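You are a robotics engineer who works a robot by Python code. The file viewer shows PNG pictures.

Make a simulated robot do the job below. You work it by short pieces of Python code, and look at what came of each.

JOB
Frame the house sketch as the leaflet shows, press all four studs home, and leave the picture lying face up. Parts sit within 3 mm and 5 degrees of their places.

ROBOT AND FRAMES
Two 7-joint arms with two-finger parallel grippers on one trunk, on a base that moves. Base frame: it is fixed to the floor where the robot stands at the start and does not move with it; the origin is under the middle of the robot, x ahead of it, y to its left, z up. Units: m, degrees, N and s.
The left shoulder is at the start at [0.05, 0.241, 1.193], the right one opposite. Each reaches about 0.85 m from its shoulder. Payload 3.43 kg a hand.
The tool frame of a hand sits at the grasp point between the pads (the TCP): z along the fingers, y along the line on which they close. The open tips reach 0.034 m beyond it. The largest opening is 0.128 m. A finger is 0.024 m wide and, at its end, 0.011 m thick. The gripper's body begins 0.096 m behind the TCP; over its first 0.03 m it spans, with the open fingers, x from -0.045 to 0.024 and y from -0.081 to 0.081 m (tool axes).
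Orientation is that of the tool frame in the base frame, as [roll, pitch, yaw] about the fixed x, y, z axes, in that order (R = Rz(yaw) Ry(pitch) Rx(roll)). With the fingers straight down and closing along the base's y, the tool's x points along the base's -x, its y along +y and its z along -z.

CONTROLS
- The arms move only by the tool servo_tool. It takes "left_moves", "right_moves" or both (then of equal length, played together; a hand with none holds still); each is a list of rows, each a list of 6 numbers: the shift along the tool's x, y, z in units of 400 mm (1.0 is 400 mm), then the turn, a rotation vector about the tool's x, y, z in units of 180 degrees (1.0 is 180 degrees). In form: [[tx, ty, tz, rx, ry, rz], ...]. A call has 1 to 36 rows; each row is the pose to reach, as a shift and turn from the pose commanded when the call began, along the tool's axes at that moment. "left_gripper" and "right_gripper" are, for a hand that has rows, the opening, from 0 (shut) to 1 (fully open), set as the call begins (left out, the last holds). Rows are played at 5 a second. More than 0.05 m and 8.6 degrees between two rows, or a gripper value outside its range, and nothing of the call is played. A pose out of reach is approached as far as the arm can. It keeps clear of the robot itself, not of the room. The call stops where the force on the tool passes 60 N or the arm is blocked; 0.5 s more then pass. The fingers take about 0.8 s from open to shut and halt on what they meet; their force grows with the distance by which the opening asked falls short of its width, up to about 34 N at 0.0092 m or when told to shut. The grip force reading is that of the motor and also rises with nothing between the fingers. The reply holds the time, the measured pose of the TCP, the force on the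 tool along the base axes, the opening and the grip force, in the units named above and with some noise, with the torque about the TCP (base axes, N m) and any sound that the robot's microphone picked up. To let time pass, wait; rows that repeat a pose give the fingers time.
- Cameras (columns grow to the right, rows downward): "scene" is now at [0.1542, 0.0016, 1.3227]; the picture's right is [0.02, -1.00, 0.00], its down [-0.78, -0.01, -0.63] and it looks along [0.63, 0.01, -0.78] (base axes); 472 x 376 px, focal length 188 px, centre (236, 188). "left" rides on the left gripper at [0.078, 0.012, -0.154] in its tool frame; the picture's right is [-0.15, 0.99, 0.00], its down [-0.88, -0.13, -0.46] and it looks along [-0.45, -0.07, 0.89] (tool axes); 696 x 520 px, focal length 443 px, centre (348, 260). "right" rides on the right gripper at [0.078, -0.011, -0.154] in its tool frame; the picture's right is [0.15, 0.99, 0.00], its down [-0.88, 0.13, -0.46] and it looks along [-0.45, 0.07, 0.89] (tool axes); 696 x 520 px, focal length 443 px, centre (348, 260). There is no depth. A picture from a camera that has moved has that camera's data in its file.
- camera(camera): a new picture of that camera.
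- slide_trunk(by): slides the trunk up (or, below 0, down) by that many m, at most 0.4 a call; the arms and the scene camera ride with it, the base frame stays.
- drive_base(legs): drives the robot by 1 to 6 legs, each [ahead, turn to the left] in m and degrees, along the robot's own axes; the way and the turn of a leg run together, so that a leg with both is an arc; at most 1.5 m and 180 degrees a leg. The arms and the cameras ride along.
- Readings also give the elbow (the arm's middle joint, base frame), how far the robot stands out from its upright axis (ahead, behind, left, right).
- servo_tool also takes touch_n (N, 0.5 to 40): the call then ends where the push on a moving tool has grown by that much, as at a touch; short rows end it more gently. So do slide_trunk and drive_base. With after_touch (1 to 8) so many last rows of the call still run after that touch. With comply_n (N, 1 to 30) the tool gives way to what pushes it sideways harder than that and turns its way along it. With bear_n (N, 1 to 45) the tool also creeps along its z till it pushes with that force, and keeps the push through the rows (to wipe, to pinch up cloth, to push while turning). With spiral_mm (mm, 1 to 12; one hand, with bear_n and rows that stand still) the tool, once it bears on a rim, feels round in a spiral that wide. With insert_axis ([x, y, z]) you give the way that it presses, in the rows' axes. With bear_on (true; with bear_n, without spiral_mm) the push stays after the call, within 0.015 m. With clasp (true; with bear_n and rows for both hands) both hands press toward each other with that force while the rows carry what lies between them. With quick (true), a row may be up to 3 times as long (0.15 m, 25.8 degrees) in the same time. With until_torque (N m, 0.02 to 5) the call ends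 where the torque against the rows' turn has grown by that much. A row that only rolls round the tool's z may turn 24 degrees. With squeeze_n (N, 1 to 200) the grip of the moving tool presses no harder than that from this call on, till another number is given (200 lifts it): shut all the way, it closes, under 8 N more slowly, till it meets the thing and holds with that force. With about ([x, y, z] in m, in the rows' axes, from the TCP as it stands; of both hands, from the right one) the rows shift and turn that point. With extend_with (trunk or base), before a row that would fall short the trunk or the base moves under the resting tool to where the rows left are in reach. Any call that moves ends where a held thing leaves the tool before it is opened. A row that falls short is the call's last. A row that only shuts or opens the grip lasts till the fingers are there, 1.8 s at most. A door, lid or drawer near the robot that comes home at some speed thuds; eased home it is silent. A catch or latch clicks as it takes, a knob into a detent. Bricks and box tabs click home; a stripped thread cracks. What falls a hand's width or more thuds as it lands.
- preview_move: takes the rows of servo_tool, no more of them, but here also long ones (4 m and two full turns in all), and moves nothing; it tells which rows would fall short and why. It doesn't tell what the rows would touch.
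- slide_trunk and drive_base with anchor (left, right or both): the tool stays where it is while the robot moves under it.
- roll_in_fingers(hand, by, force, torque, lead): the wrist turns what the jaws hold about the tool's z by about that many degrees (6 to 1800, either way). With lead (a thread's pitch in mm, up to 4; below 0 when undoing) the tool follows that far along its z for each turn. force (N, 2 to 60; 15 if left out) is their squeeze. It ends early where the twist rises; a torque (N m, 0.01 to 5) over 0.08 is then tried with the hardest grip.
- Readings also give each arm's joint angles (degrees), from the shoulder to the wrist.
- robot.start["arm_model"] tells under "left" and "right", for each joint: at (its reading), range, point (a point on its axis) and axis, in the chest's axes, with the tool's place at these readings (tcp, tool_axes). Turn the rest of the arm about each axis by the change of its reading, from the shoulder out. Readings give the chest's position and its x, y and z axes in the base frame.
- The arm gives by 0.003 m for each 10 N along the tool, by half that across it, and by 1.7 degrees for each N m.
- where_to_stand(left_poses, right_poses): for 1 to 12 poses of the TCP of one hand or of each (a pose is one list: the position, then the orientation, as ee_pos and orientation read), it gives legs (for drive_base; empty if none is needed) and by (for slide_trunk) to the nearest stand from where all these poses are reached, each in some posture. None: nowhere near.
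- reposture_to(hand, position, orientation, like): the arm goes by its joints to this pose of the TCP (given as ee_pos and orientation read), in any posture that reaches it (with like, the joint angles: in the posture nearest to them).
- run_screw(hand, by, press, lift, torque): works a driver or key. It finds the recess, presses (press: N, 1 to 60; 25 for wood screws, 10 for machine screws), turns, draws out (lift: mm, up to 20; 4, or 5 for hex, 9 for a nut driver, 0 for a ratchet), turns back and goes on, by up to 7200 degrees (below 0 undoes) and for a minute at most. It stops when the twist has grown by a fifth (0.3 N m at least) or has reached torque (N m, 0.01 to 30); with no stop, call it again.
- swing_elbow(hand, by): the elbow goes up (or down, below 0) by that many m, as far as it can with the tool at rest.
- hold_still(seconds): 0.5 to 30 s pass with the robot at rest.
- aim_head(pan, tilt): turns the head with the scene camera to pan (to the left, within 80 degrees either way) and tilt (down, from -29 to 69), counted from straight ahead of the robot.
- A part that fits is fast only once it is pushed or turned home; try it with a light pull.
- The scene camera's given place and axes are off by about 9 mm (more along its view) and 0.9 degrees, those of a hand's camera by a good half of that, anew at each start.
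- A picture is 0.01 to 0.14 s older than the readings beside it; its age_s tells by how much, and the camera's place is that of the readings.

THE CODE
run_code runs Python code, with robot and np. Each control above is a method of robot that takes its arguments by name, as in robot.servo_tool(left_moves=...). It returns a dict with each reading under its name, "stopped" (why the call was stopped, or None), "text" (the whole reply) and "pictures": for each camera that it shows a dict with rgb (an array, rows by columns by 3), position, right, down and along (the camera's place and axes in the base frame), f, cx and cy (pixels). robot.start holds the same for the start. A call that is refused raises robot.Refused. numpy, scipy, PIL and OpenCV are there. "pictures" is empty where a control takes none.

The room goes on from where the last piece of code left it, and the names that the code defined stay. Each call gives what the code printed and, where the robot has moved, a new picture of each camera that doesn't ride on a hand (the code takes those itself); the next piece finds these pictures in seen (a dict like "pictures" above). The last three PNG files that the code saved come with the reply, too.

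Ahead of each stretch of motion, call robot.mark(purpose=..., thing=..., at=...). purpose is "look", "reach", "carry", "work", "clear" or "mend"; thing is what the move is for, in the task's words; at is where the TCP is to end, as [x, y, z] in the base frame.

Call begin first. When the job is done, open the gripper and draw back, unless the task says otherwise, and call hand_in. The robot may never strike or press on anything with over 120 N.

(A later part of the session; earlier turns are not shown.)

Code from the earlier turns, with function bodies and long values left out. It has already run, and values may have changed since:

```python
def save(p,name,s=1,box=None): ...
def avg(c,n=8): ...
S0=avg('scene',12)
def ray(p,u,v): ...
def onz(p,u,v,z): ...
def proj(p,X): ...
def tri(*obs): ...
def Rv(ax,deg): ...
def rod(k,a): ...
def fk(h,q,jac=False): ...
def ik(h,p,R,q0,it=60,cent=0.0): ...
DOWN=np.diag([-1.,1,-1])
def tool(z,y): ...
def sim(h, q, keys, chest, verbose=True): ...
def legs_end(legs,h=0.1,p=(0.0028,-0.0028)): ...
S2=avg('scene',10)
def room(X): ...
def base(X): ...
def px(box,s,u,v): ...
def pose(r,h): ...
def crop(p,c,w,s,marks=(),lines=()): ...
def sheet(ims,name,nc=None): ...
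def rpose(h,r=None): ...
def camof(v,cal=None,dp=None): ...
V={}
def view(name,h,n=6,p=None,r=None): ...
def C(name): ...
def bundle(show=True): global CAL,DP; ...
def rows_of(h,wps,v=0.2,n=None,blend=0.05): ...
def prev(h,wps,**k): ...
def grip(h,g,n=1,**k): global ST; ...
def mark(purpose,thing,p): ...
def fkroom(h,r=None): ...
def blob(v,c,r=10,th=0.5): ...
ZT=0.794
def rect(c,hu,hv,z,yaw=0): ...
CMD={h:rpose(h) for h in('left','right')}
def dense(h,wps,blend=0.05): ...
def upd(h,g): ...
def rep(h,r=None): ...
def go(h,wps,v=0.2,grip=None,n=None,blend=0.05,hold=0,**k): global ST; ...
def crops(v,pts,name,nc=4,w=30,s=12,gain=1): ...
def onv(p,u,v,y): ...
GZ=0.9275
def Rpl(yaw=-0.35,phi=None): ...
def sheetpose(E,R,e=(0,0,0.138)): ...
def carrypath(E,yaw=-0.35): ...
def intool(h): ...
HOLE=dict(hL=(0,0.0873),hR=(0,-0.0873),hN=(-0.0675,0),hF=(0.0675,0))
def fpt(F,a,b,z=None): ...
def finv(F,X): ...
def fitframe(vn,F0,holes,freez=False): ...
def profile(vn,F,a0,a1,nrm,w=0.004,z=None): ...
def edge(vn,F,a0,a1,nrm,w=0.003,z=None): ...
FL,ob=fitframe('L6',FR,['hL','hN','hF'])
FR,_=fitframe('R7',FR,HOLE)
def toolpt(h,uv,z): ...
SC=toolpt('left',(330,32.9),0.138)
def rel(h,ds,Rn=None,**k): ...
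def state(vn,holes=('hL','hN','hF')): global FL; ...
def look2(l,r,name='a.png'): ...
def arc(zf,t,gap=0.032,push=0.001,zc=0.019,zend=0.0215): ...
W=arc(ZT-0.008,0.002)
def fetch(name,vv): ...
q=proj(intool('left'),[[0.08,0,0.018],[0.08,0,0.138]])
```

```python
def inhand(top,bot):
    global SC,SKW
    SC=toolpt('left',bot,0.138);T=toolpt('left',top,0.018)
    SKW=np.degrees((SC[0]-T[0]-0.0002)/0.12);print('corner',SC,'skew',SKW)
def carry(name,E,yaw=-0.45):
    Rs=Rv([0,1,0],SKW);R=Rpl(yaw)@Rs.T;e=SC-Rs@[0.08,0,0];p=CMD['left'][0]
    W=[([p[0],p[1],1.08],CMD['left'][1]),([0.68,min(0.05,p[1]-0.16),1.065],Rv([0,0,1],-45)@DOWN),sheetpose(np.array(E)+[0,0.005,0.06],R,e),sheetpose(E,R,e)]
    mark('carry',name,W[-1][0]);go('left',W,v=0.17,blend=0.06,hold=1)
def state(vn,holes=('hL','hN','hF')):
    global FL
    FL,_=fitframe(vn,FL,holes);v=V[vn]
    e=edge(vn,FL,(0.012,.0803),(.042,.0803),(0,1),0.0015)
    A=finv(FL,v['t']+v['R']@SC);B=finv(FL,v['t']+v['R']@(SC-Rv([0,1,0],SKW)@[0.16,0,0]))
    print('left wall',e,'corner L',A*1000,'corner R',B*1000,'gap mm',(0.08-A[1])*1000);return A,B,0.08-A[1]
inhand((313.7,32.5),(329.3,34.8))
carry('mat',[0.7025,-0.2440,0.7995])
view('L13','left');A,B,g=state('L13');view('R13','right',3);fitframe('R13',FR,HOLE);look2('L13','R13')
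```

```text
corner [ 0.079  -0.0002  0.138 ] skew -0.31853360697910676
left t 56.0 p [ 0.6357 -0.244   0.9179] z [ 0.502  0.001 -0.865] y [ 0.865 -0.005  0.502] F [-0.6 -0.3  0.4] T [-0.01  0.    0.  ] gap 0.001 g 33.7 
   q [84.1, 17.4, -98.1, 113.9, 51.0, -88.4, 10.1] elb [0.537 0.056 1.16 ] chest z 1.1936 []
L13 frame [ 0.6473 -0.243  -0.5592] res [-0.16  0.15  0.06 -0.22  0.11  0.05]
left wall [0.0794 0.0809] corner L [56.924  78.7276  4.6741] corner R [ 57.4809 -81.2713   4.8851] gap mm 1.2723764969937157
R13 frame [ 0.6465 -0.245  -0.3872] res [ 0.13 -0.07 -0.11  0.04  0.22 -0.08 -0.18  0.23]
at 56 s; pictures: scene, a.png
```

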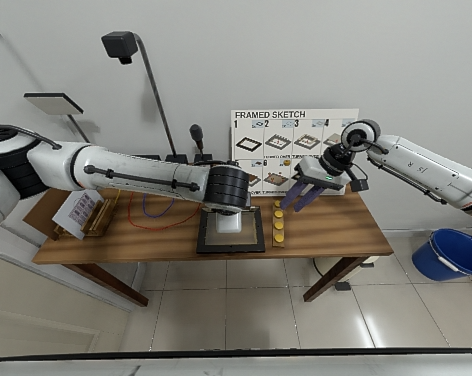

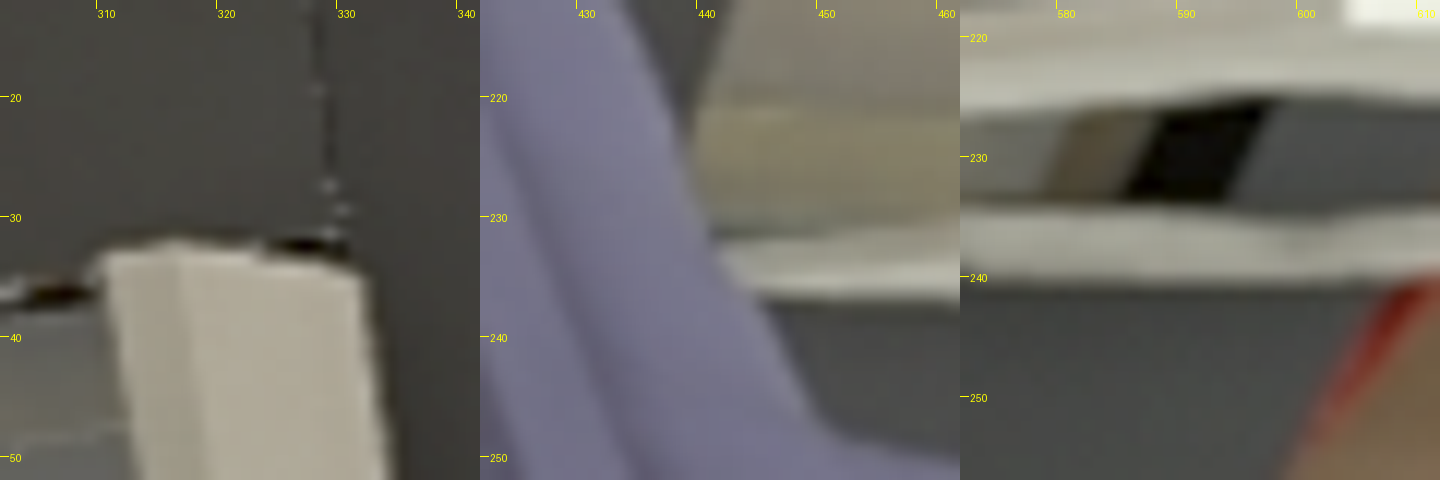

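```python
SC=toolpt('left',(330.5,34.4),0.138)
rel('left',[[-0.0008,0.0006,-0.002],[-0.0008,0.0006,-0.0105],[0.002,0.0006,-0.0108]],n=10,blend=0.001,touch_n=2.5)
view('L14','left');A,B,g=state('L14');view('R14','right',3);fitframe('R14',FR,HOLE);look2('L14','R14')
```

```text
left t 58.4 p [ 0.6365 -0.2417  0.9081] z [ 0.5    0.001 -0.866] y [ 0.866 -0.005  0.5  ] F [ 0.9 -0.9  0. ] T [-0.06 -0.03 -0.03] gap 0.001 g 34.3 
   q [83.1, 17.8, -98.9, 113.5, 49.7, -87.4, 10.0] elb [0.537 0.054 1.155] chest z 1.1936 []
L14 frame [ 0.6466 -0.2427 -0.5342] res [-0.15  0.35  0.03 -0.35  0.07 -0.07]
left wall [0.0794 0.0804] corner L [58.8749 80.759  -4.8776] corner R [ 59.3635 -79.2402  -4.6658] gap mm -0.7589579256148671
R14 frame [ 0.6465 -0.245  -0.3773] res [ 0.1  -0.09 -0.15 -0.02  0.21 -0.04 -0.09  0.26]
at 58 s; pictures: scene, a.png
```

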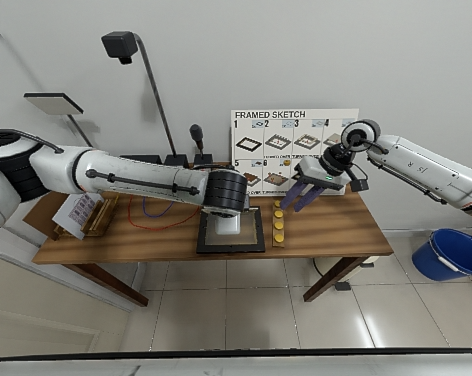

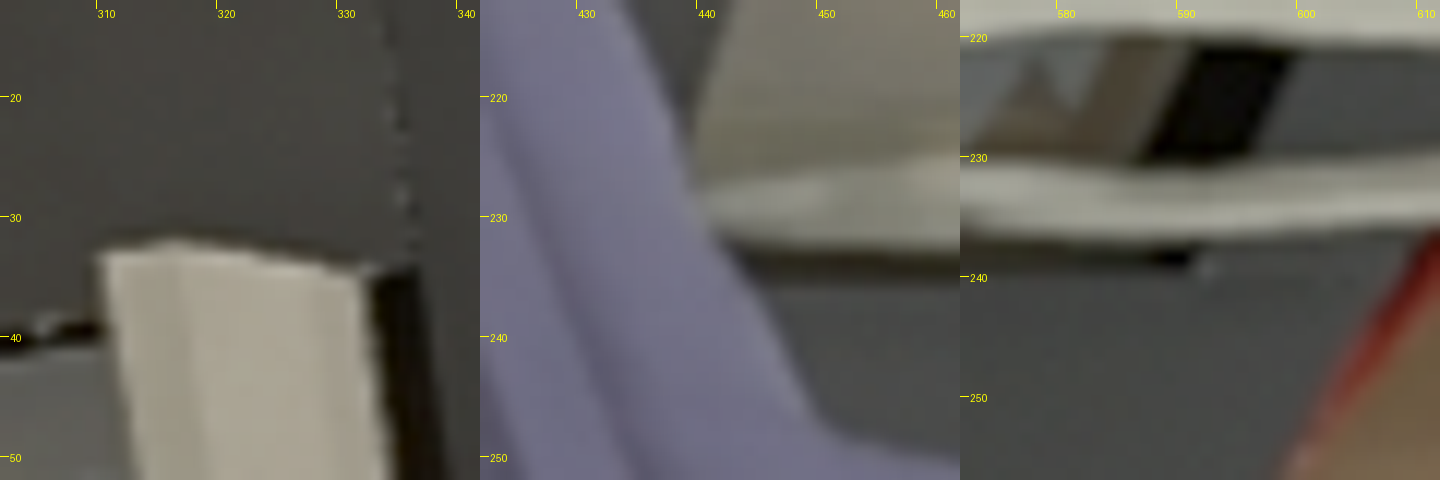

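```python
def lay(zf,t,dv=0,push=0.001):
    W=arc(zf,t,push=push);W=[(p+[0,dv,0],R) for p,R in W]
    grip('left',0.032);go('left',W,v=0.05,blend=0.004)
lay(ZT-0.006,0.0022,dv=0.0)
view('L15','left',3);view('R15','right',3);fitframe('R15',FR,['hR','hF']);save(V['L15'],'a.png',2);save(V['R15'],'b.png',4,(396,0,696,300))
```

```text
left t 59.2 p [ 0.6365 -0.2416  0.9081] z [ 0.5    0.001 -0.866] y [ 0.866 -0.005  0.5  ] F [0.1 0.6 0.6] T [ 0.02  0.02 -0.01] gap 0.0319 g 0.1 
   q [83.1, 17.8, -98.9, 113.5, 49.7, -87.4, 10.0] elb [0.537 0.054 1.155] chest z 1.1936 []
left t 61.6 p [ 0.5952 -0.2422  0.8407] z [ 0.5    0.001 -0.866] y [ 0.866 -0.005  0.5  ] F [-0.7 -0.1  0.1] T [0.04 0.01 0.  ] gap 0.0319 g 0.6 
   q [75.8, 15.8, -106.7, 115.2, 39.3, -86.8, 18.2] elb [0.531 0.046 1.114] chest z 1.195 []
R15 frame [ 0.6463 -0.245  -0.2474] res [-0.1  -0.1   0.14  0.16]
at 62 s; pictures: scene, a.png, b.png
```

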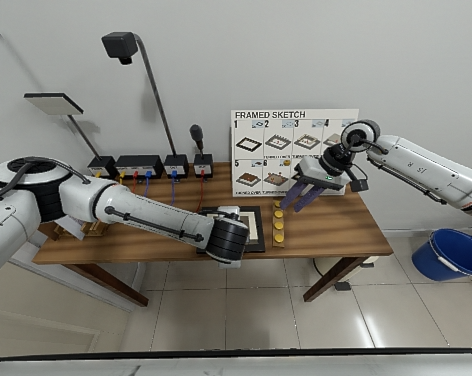

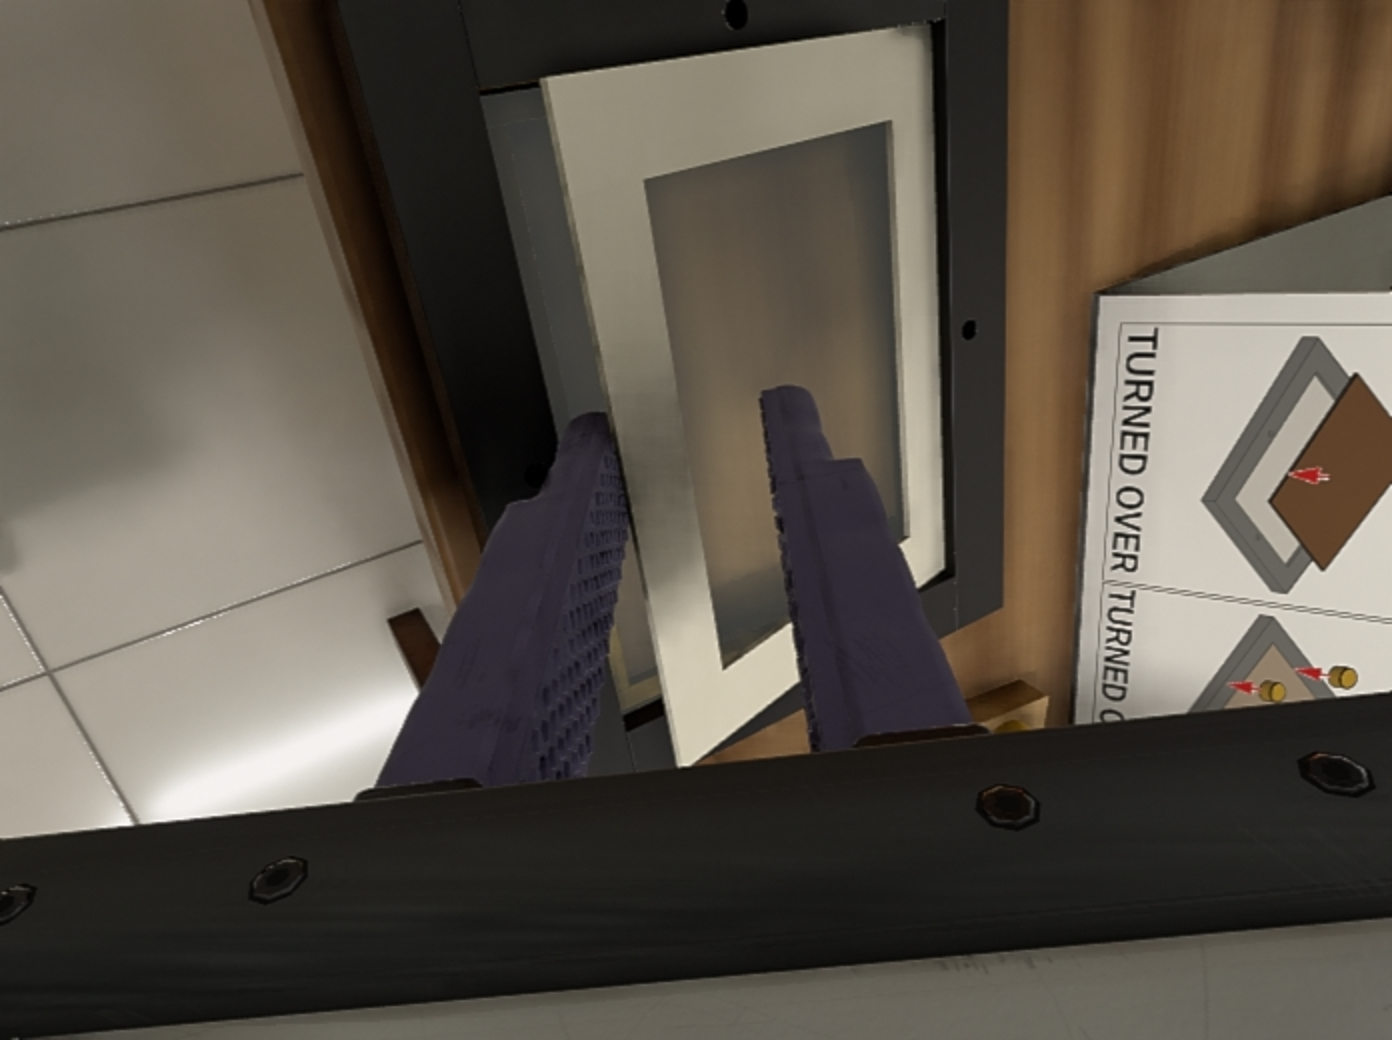

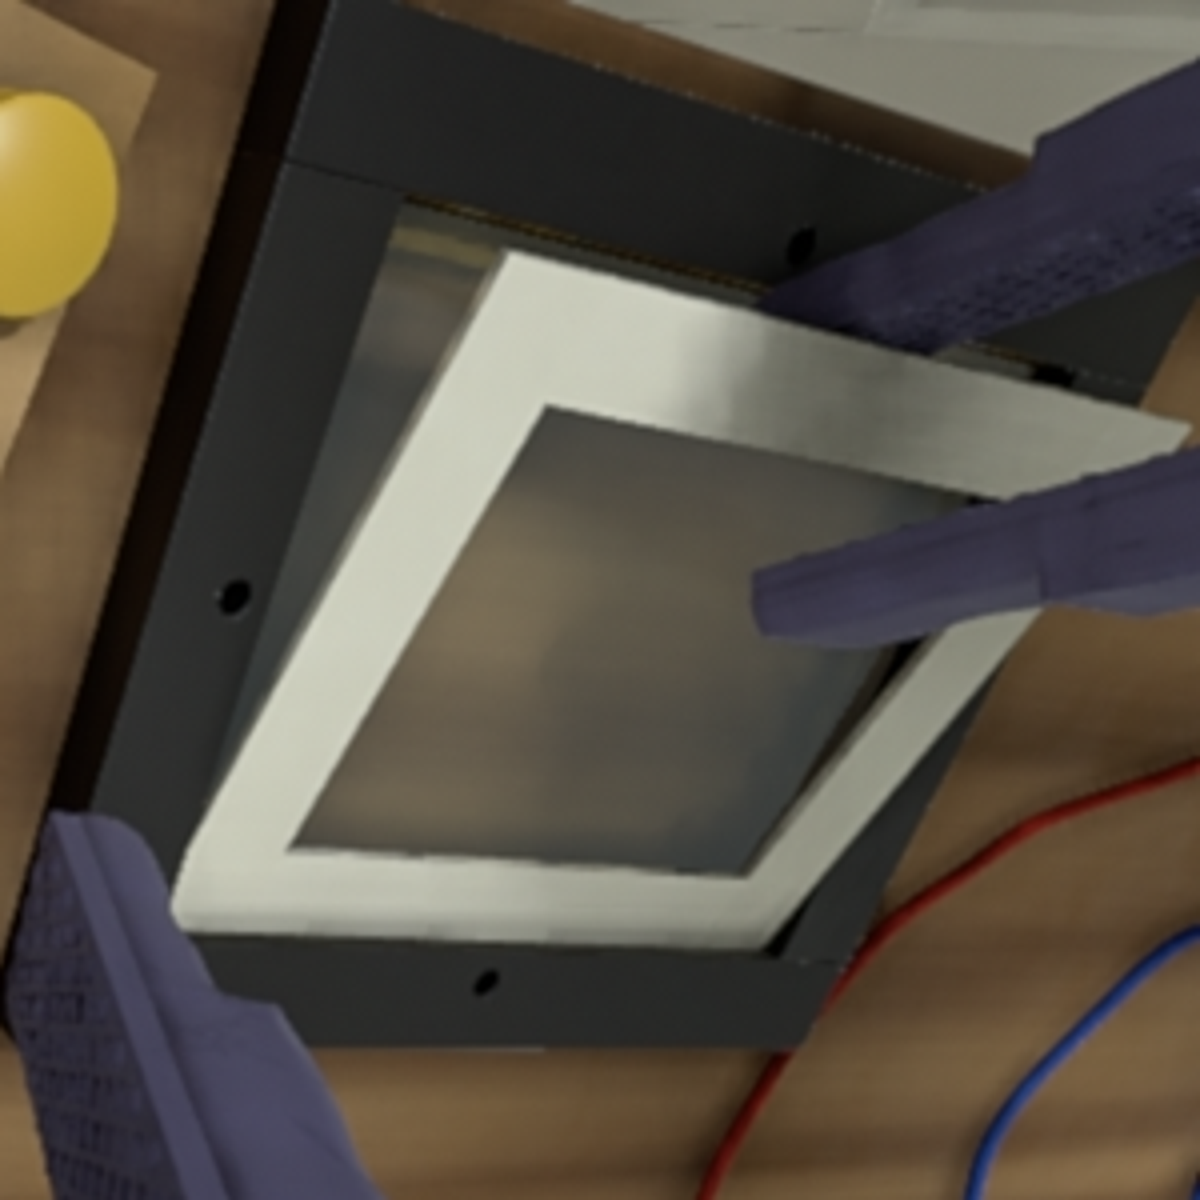

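```python
def leftgap(vn,sc,wall,dz=0.0225):
    c=C(vn);a=onz(c,*np.array(sc)/2,ZT+dz);b=onz(c,*np.array(wall)/2,ZT);return (b-a)[:2]*1000
print(leftgap('L10',(540,77),(479,85),0.021),leftgap('L15',(541,78),(480,89)))
mark('clear','mat',CMD['left'][0]+[-0.016,0,0])
rel('left',[[-0.002,-0.0007,0],[-0.016,-0.0008,0]],n=8,blend=0.001)
view('L16','left',3);view('R16','right',3);fitframe('R16',FR,['hR','hF','hL']);save(V['L16'],'a.png',2);save(V['R16'],'b.png',4,(396,0,696,300))
```

```text
[-4.7426  0.7239] [-4.5296  0.3036]
left t 63.3 p [ 0.5799 -0.2427  0.8401] z [ 0.5   -0.    -0.866] y [ 0.866 -0.004  0.5  ] F [0.2 0.4 0.6] T [ 0.    0.02 -0.02] gap 0.0319 g 0.0 
   q [75.0, 15.2, -107.0, 117.5, 38.5, -88.9, 20.3] elb [0.532 0.042 1.108] chest z 1.195 []
R16 frame [ 0.6465 -0.2449 -0.3672] res [-0.07 -0.14 -0.05  0.33  0.21 -0.07]
at 63 s; pictures: scene, a.png, b.png
```

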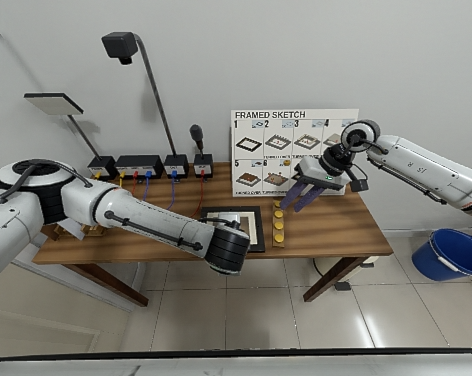

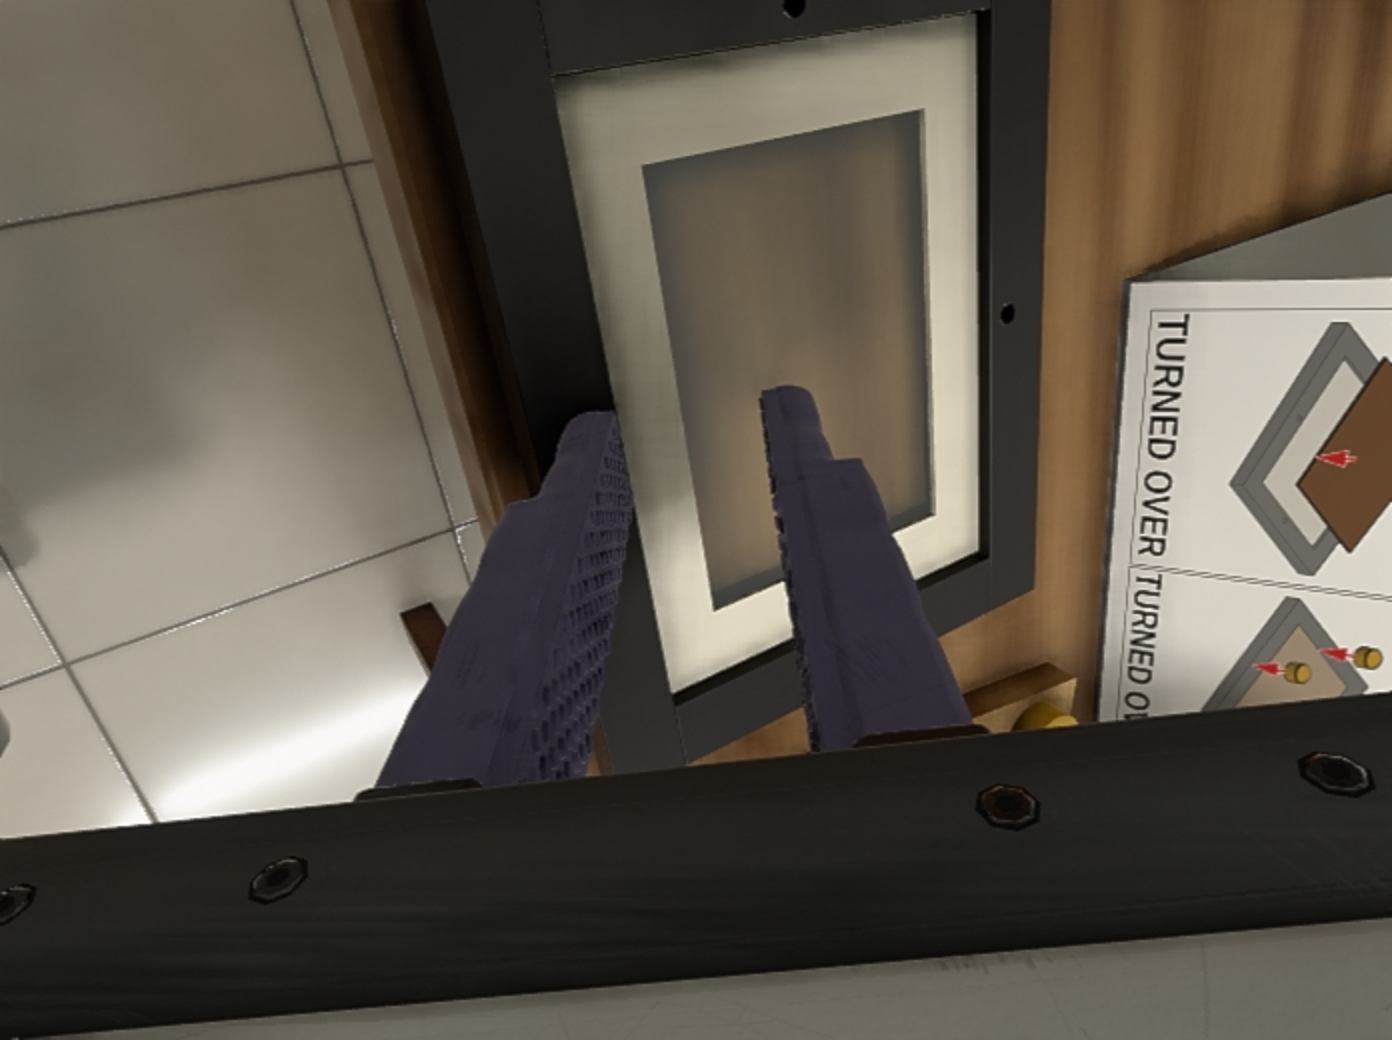

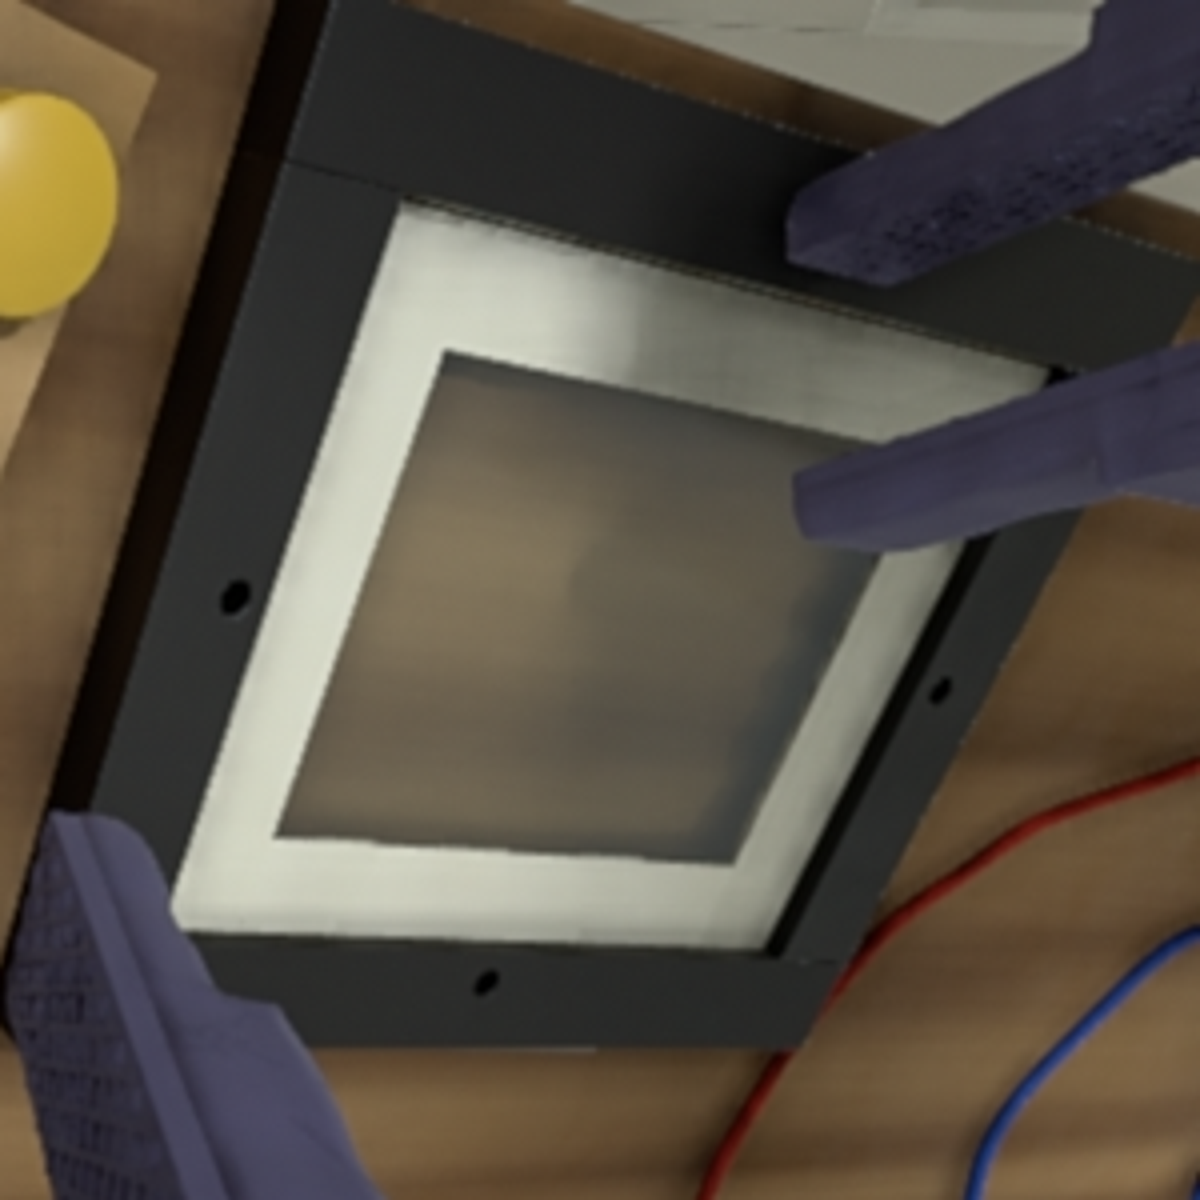

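```python
fetch('house sketch',0.2208)
grip('left',0.0)
view('L17','left');save(V['L17'],'a.png',1.5)
q=proj(intool('left'),[[0.08,0,0.018],[0.08,0,0.138]]);crops('L17',q,'b.png',2,s=16)
```

```text
left t 67.8 p [0.6918 0.2216 0.9663] z [ 0.003  0.    -1.   ] y [0. 1. 0.] F [ 0.3 -0.2  0.3] T [-0.03 -0.   -0.03] gap 0.0319 g 0.1 
   q [85.1, 64.7, -81.3, 73.9, 86.8, -93.4, 9.6] elb [0.393 0.253 1.184] chest z 1.1934 []
left t 69.0 p [0.6928 0.2207 0.9275] z [ 0.  0. -1.] y [0. 1. 0.] F [0.8 0.4 0.1] T [ 0.02  0.01 -0.02] gap 0.0319 g 0.0 
   q [80.7, 64.0, -81.8, 73.0, 86.2, -88.7, 9.5] elb [0.39  0.25  1.173] chest z 1.1934 []
left t 69.7 p [0.6928 0.2207 0.9274] z [ 0.  0. -1.] y [0. 1. 0.] F [-1.4  0.8  0.4] T [ 0.01 -0.    0.02] gap 0.0004 g 34.4 
   q [80.7, 64.0, -81.8, 73.0, 86.1, -88.6, 9.5] elb [0.39  0.25  1.173] chest z 1.1934 []
L17 [(312.0, 30.9), (329.4, 32.8)]
at 70 s; pictures: scene, a.png, b.png
```

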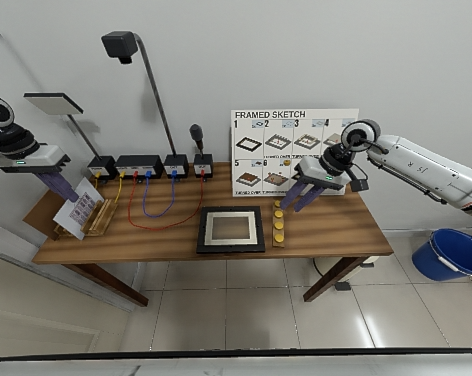

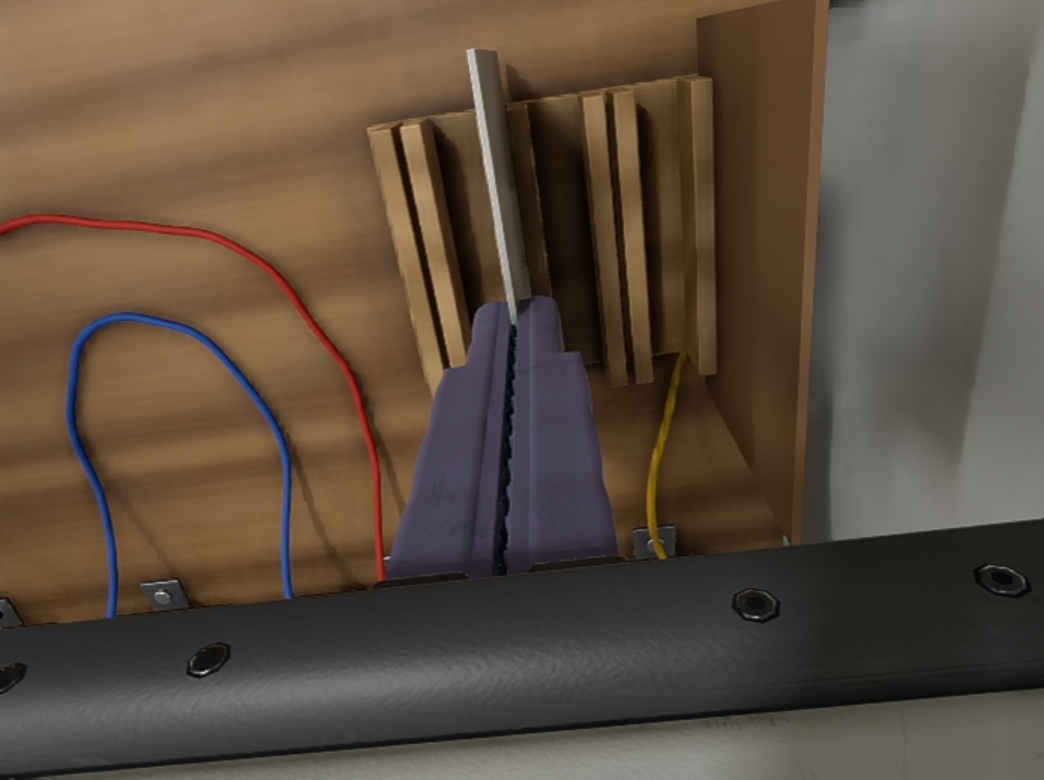

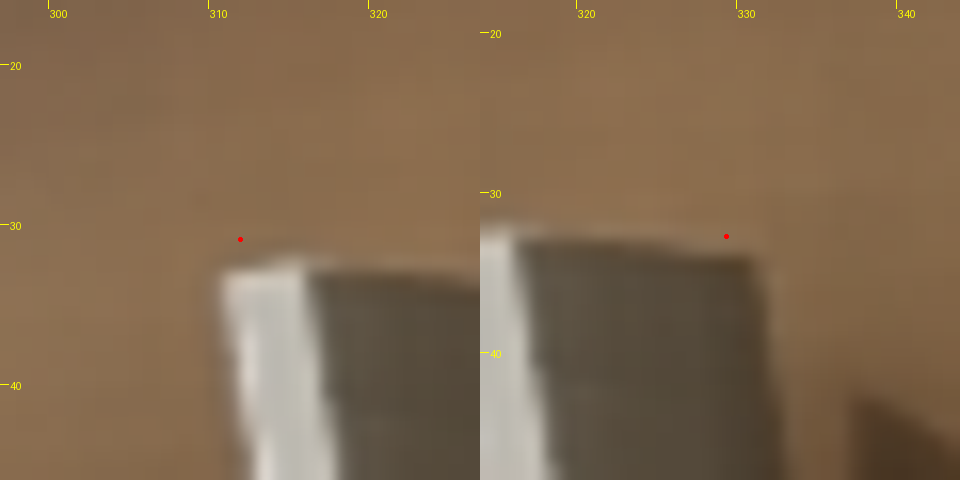

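```python
inhand((313.4,32.6),(329.8,34.0))
carry('house sketch',[0.7020,-0.2440,0.7990])
view('L18','left');A,B,g=state('L18');view('R18','right',3);fitframe('R18',FR,HOLE);look2('L18','R18');print(CMD['left'][0])
```

```text
corner [0.0793 0.0001 0.138 ] skew -0.13393343740776945
left t 75.2 p [ 0.6337 -0.2446  0.9182] z [ 0.497 -0.001 -0.868] y [ 0.868 -0.002  0.497] F [ 0.1  0.7 -0.7] T [0.   0.   0.02] gap 0.0004 g 34.0 
   q [82.9, 17.8, -96.6, 113.9, 50.7, -89.1, 9.1] elb [0.538 0.055 1.152] chest z 1.1935 []
L18 frame [ 0.6461 -0.2434 -0.4643] res [-0.14  0.18  0.04 -0.23  0.09  0.02]
left wall [0.0804 0.0809] corner L [55.7443 78.4199  4.518 ] corner R [ 56.5757 -81.5776   4.8426] gap mm 1.58008152417545
R18 frame [ 0.6465 -0.2449 -0.3294] res [-0.01 -0.    0.01  0.09  0.16 -0.3  -0.1   0.37]
[ 0.6332 -0.2436  0.9183]
at 75 s; pictures: scene, a.png
```

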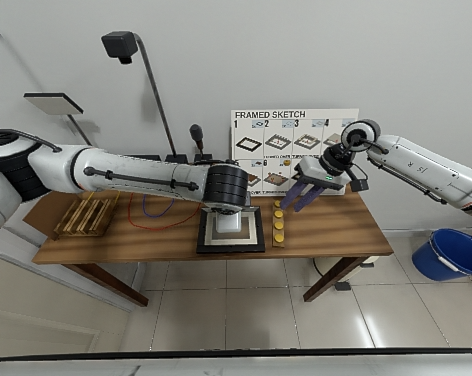

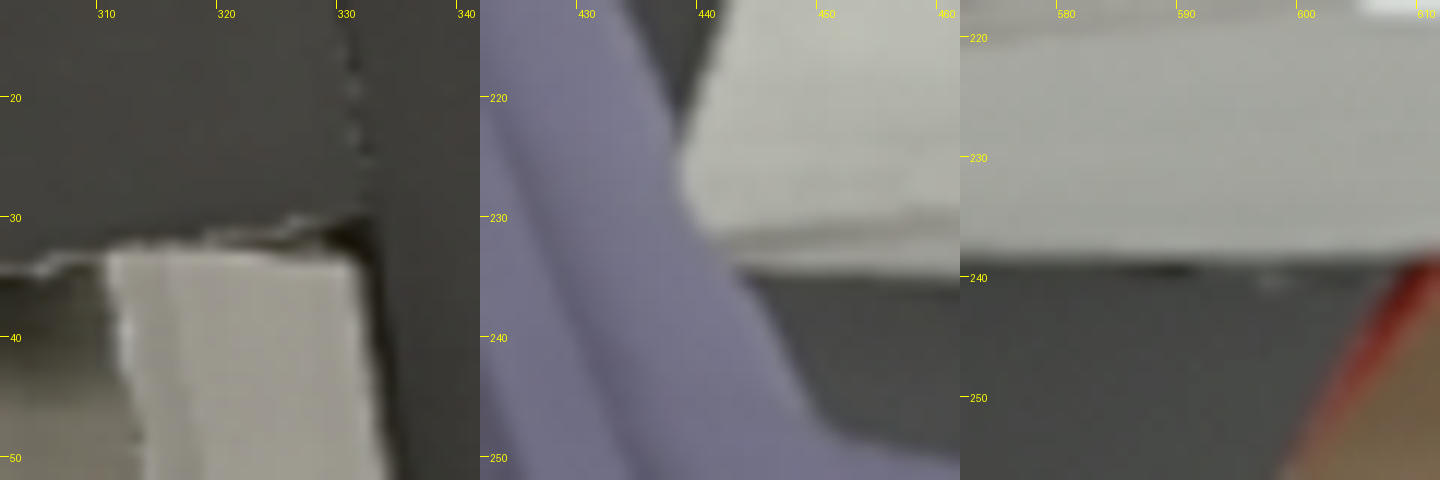

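```python
SC=toolpt('left',(330.2,33.6),0.138)
rel('left',[[0,0.0004,-0.002],[0,0.0004,-0.0082],[0.0032,0.0004,-0.0086]],n=9,blend=0.001,touch_n=2.5)
view('L19','left');A,B,g=state('L19');view('R19','right',3);fitframe('R19',FR,HOLE);look2('L19','R19')
```

```text
left t 77.3 p [ 0.6366 -0.2419  0.9092] z [ 0.495 -0.001 -0.869] y [ 0.869 -0.002  0.495] F [-0.2 -0.3  0.2] T [0.04 0.03 0.03] gap 0.0004 g 33.7 
   q [82.0, 18.0, -97.4, 113.4, 49.5, -88.2, 9.0] elb [0.535 0.057 1.146] chest z 1.1935 []
L19 frame [ 0.6473 -0.242  -0.4494] res [-0.09  0.26 -0.04 -0.23  0.11 -0.09]
left wall [0.0803 0.0809] corner L [57.5601 80.0289 -4.4687] corner R [ 58.3505 -79.9688  -4.1438] gap mm -0.028869388065441703
R19 frame [ 0.6465 -0.245  -0.3477] res [ 0.11  0.01 -0.09  0.1   0.24 -0.27 -0.17  0.35]
at 77 s; pictures: scene, a.png
```

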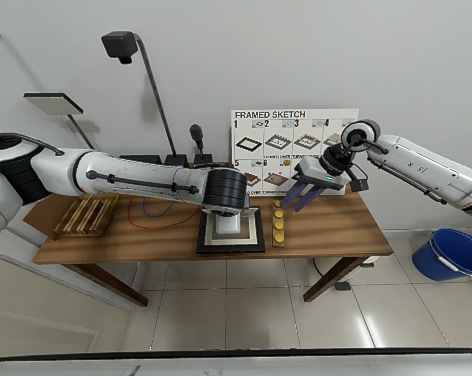

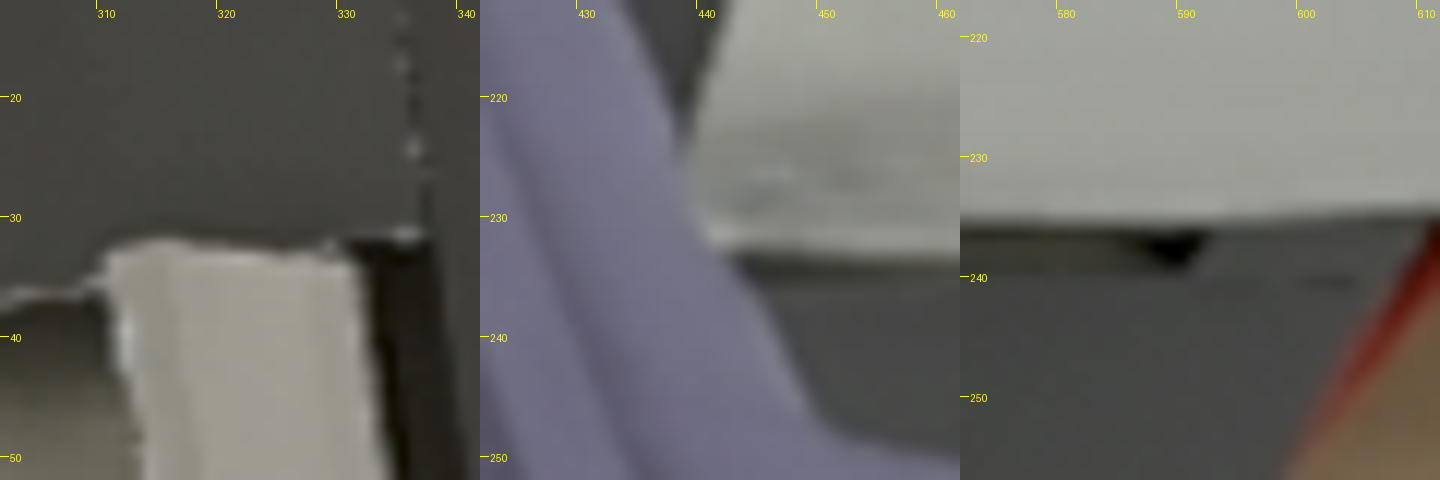

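```python
lay(ZT-0.0045,0.0018,dv=-0.0002,push=0.0015)
view('L20','left',3);view('R20','right',3);fitframe('R20',FR,['hR','hF']);save(V['L20'],'a.png',2);save(V['R20'],'b.png',4,(396,0,696,300))
```

```text
left t 78.1 p [ 0.6369 -0.2418  0.9092] z [ 0.503 -0.001 -0.864] y [ 0.864 -0.002  0.503] F [-0.7  0.1 -0.6] T [ 0.02 -0.01 -0.02] gap 0.0316 g 0.0 
   q [81.9, 18.0, -97.6, 113.6, 48.9, -88.3, 9.3] elb [0.535 0.057 1.146] chest z 1.1935 []
left t 80.7 p [ 0.5954 -0.2434  0.84  ] z [ 0.503 -0.003 -0.864] y [ 0.864 -0.002  0.503] F [-0.1 -0.1 -0.1] T [ 0.01 -0.01 -0.02] gap 0.0316 g 0.6 
   q [74.8, 16.1, -105.8, 115.2, 38.6, -87.1, 17.5] elb [0.531 0.043 1.11 ] chest z 1.1943 []
R20 frame [ 0.6465 -0.245  -0.3377] res [-0.03 -0.04  0.05  0.05]
at 81 s; pictures: scene, a.png, b.png
```

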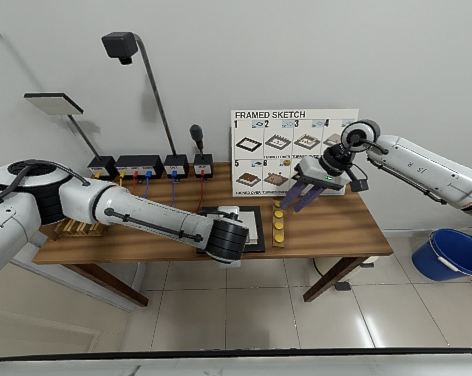

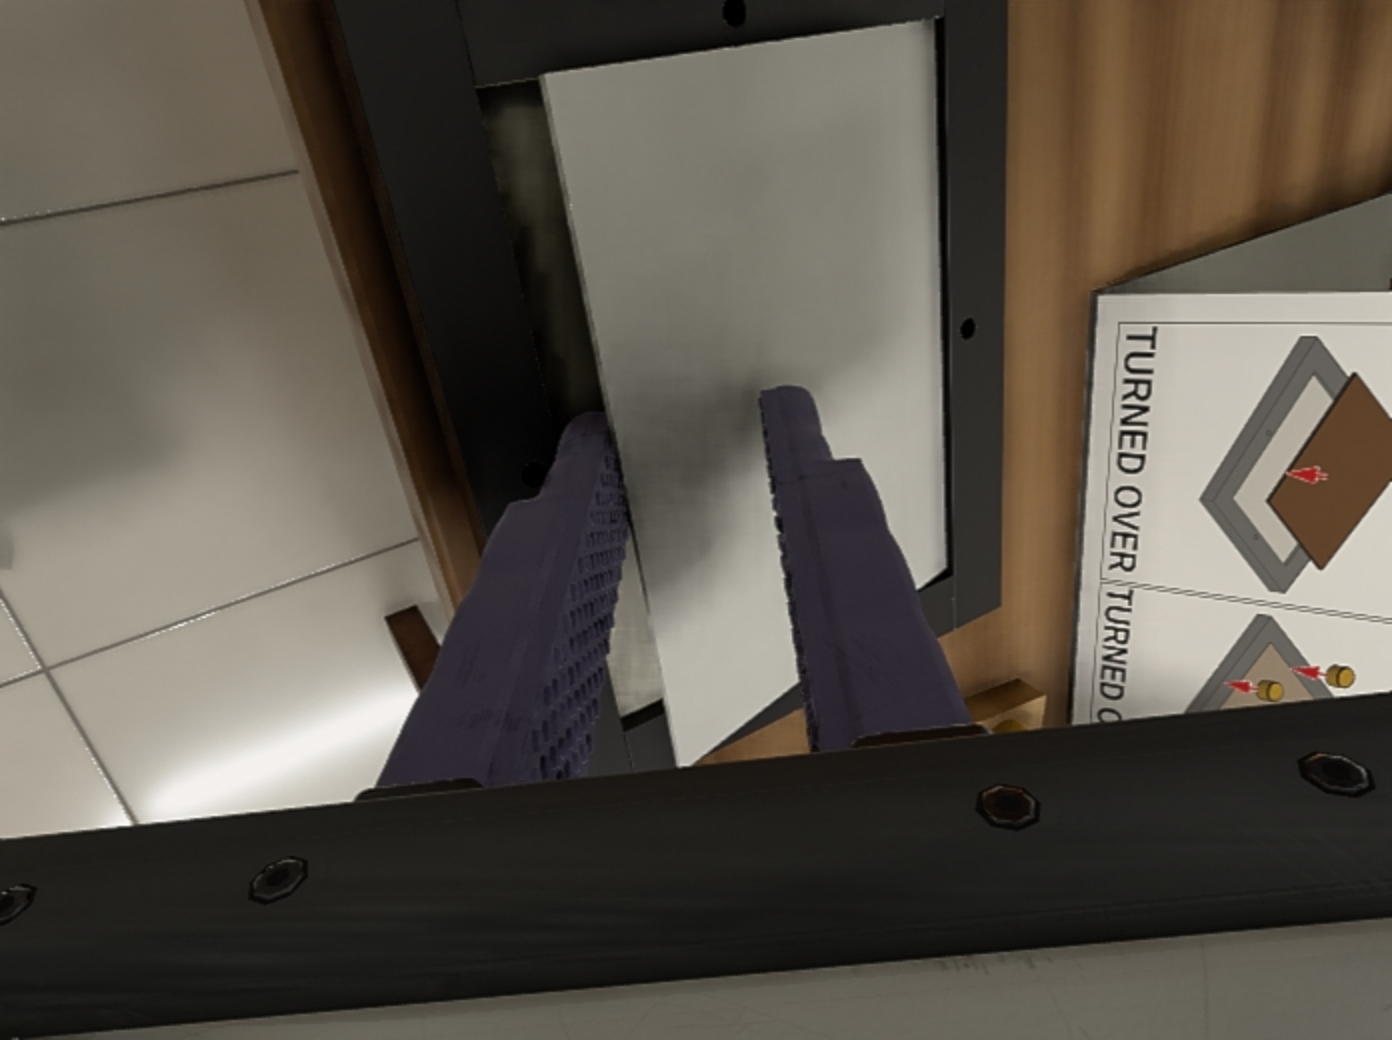

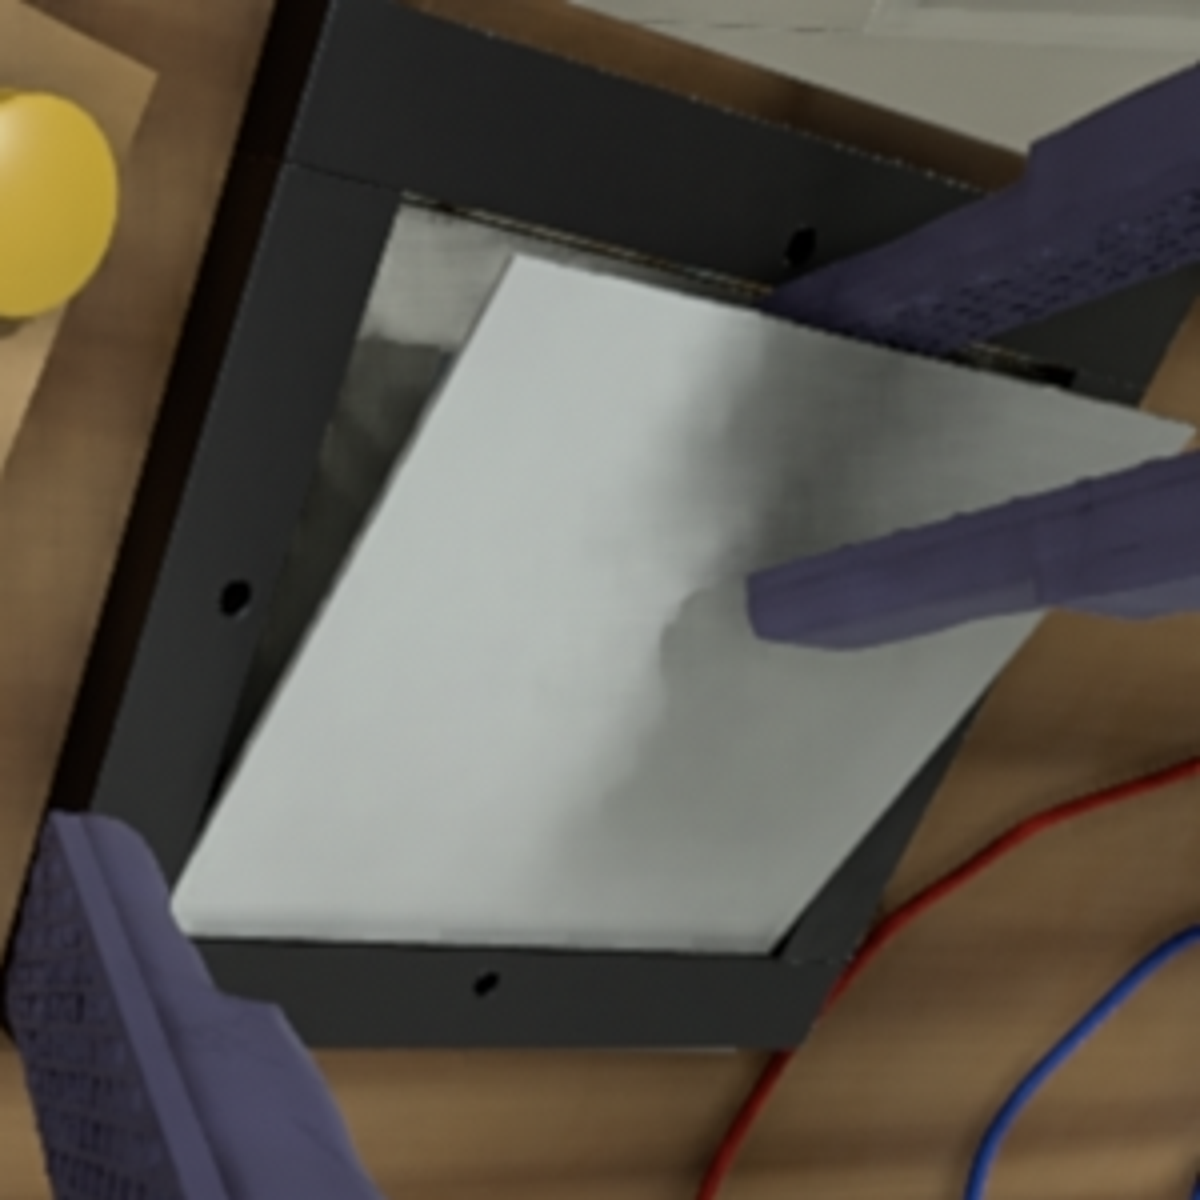

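```python
print(leftgap('L20',(540,75),(476,87),0.023))
mark('clear','house sketch',CMD['left'][0]+[-0.016,0,0])
rel('left',[[-0.002,-0.0005,0],[-0.017,-0.0007,0]],n=8,blend=0.001)
view('L21','left',3);view('R21','right',3);fitframe('R21',FR,['hR','hF','hL']);save(V['L21'],'a.png',2);save(V['R21'],'b.png',4,(396,0,696,300))
# wall and hand width
Hs=dict(S2)
t,R=pose(robot.start,'left')
print('body corner',[R.T@(tri((S0,a[0]/3,a[1]/3),(dict(S2,position=S2['position']),b[0]/3,b[1]/3))[0]-t) for a,b in[]])
def onx(p,u,v,x):
    o,d=ray(p,u,v); return o+d*(x-o[0])/d[0]
for n,uv,x in[('white R near',(641,265),0.024),('white L near',(348,262),0.024),('white R top',(640,195),0.024),('rail L',(347,285),0.024),('rail R',(645,285),0.024),('white R far',(636,174),-0.045)]:
    print(n,R.T@(onx(S0,uv[0]/3,uv[1]/3,t[0]-x)-t))
print('door',onz(C('L0'),743/1.5,95/1.5,0),'casing',onz(C('L0'),446+188/4,268/4,0),'skirt',onz(C('R0'),496+308/3,582/3,0))
```

```text
[-4.8133  0.1602]
left t 82.5 p [ 0.5787 -0.245   0.8406] z [ 0.503 -0.002 -0.864] y [ 0.864 -0.001  0.503] F [-0.3 -0.6 -0.2] T [-0.   -0.01 -0.02] gap 0.0316 g 0.0 
   q [74.0, 15.4, -106.3, 117.6, 37.7, -89.5, 19.8] elb [0.531 0.042 1.106] chest z 1.1943 []
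R21 frame [ 0.6466 -0.245  -0.3383] res [-0.04 -0.03 -0.07  0.07  0.15  0.01]
body corner []
white R near [ 0.024  -0.0713 -0.1228]
white L near [ 0.024   0.0547 -0.1229]
white R top [ 0.024  -0.0733 -0.1491]
rail L [ 0.024   0.06   -0.1131]
rail R [ 0.024  -0.0723 -0.1144]
white R far [-0.045  -0.0636 -0.136 ]
door [0.5516 0.3718 0.    ] casing [0.5581 0.3644 0.    ] skirt [0.6658 0.3556 0.    ]
at 83 s; pictures: scene, a.png, b.png
```

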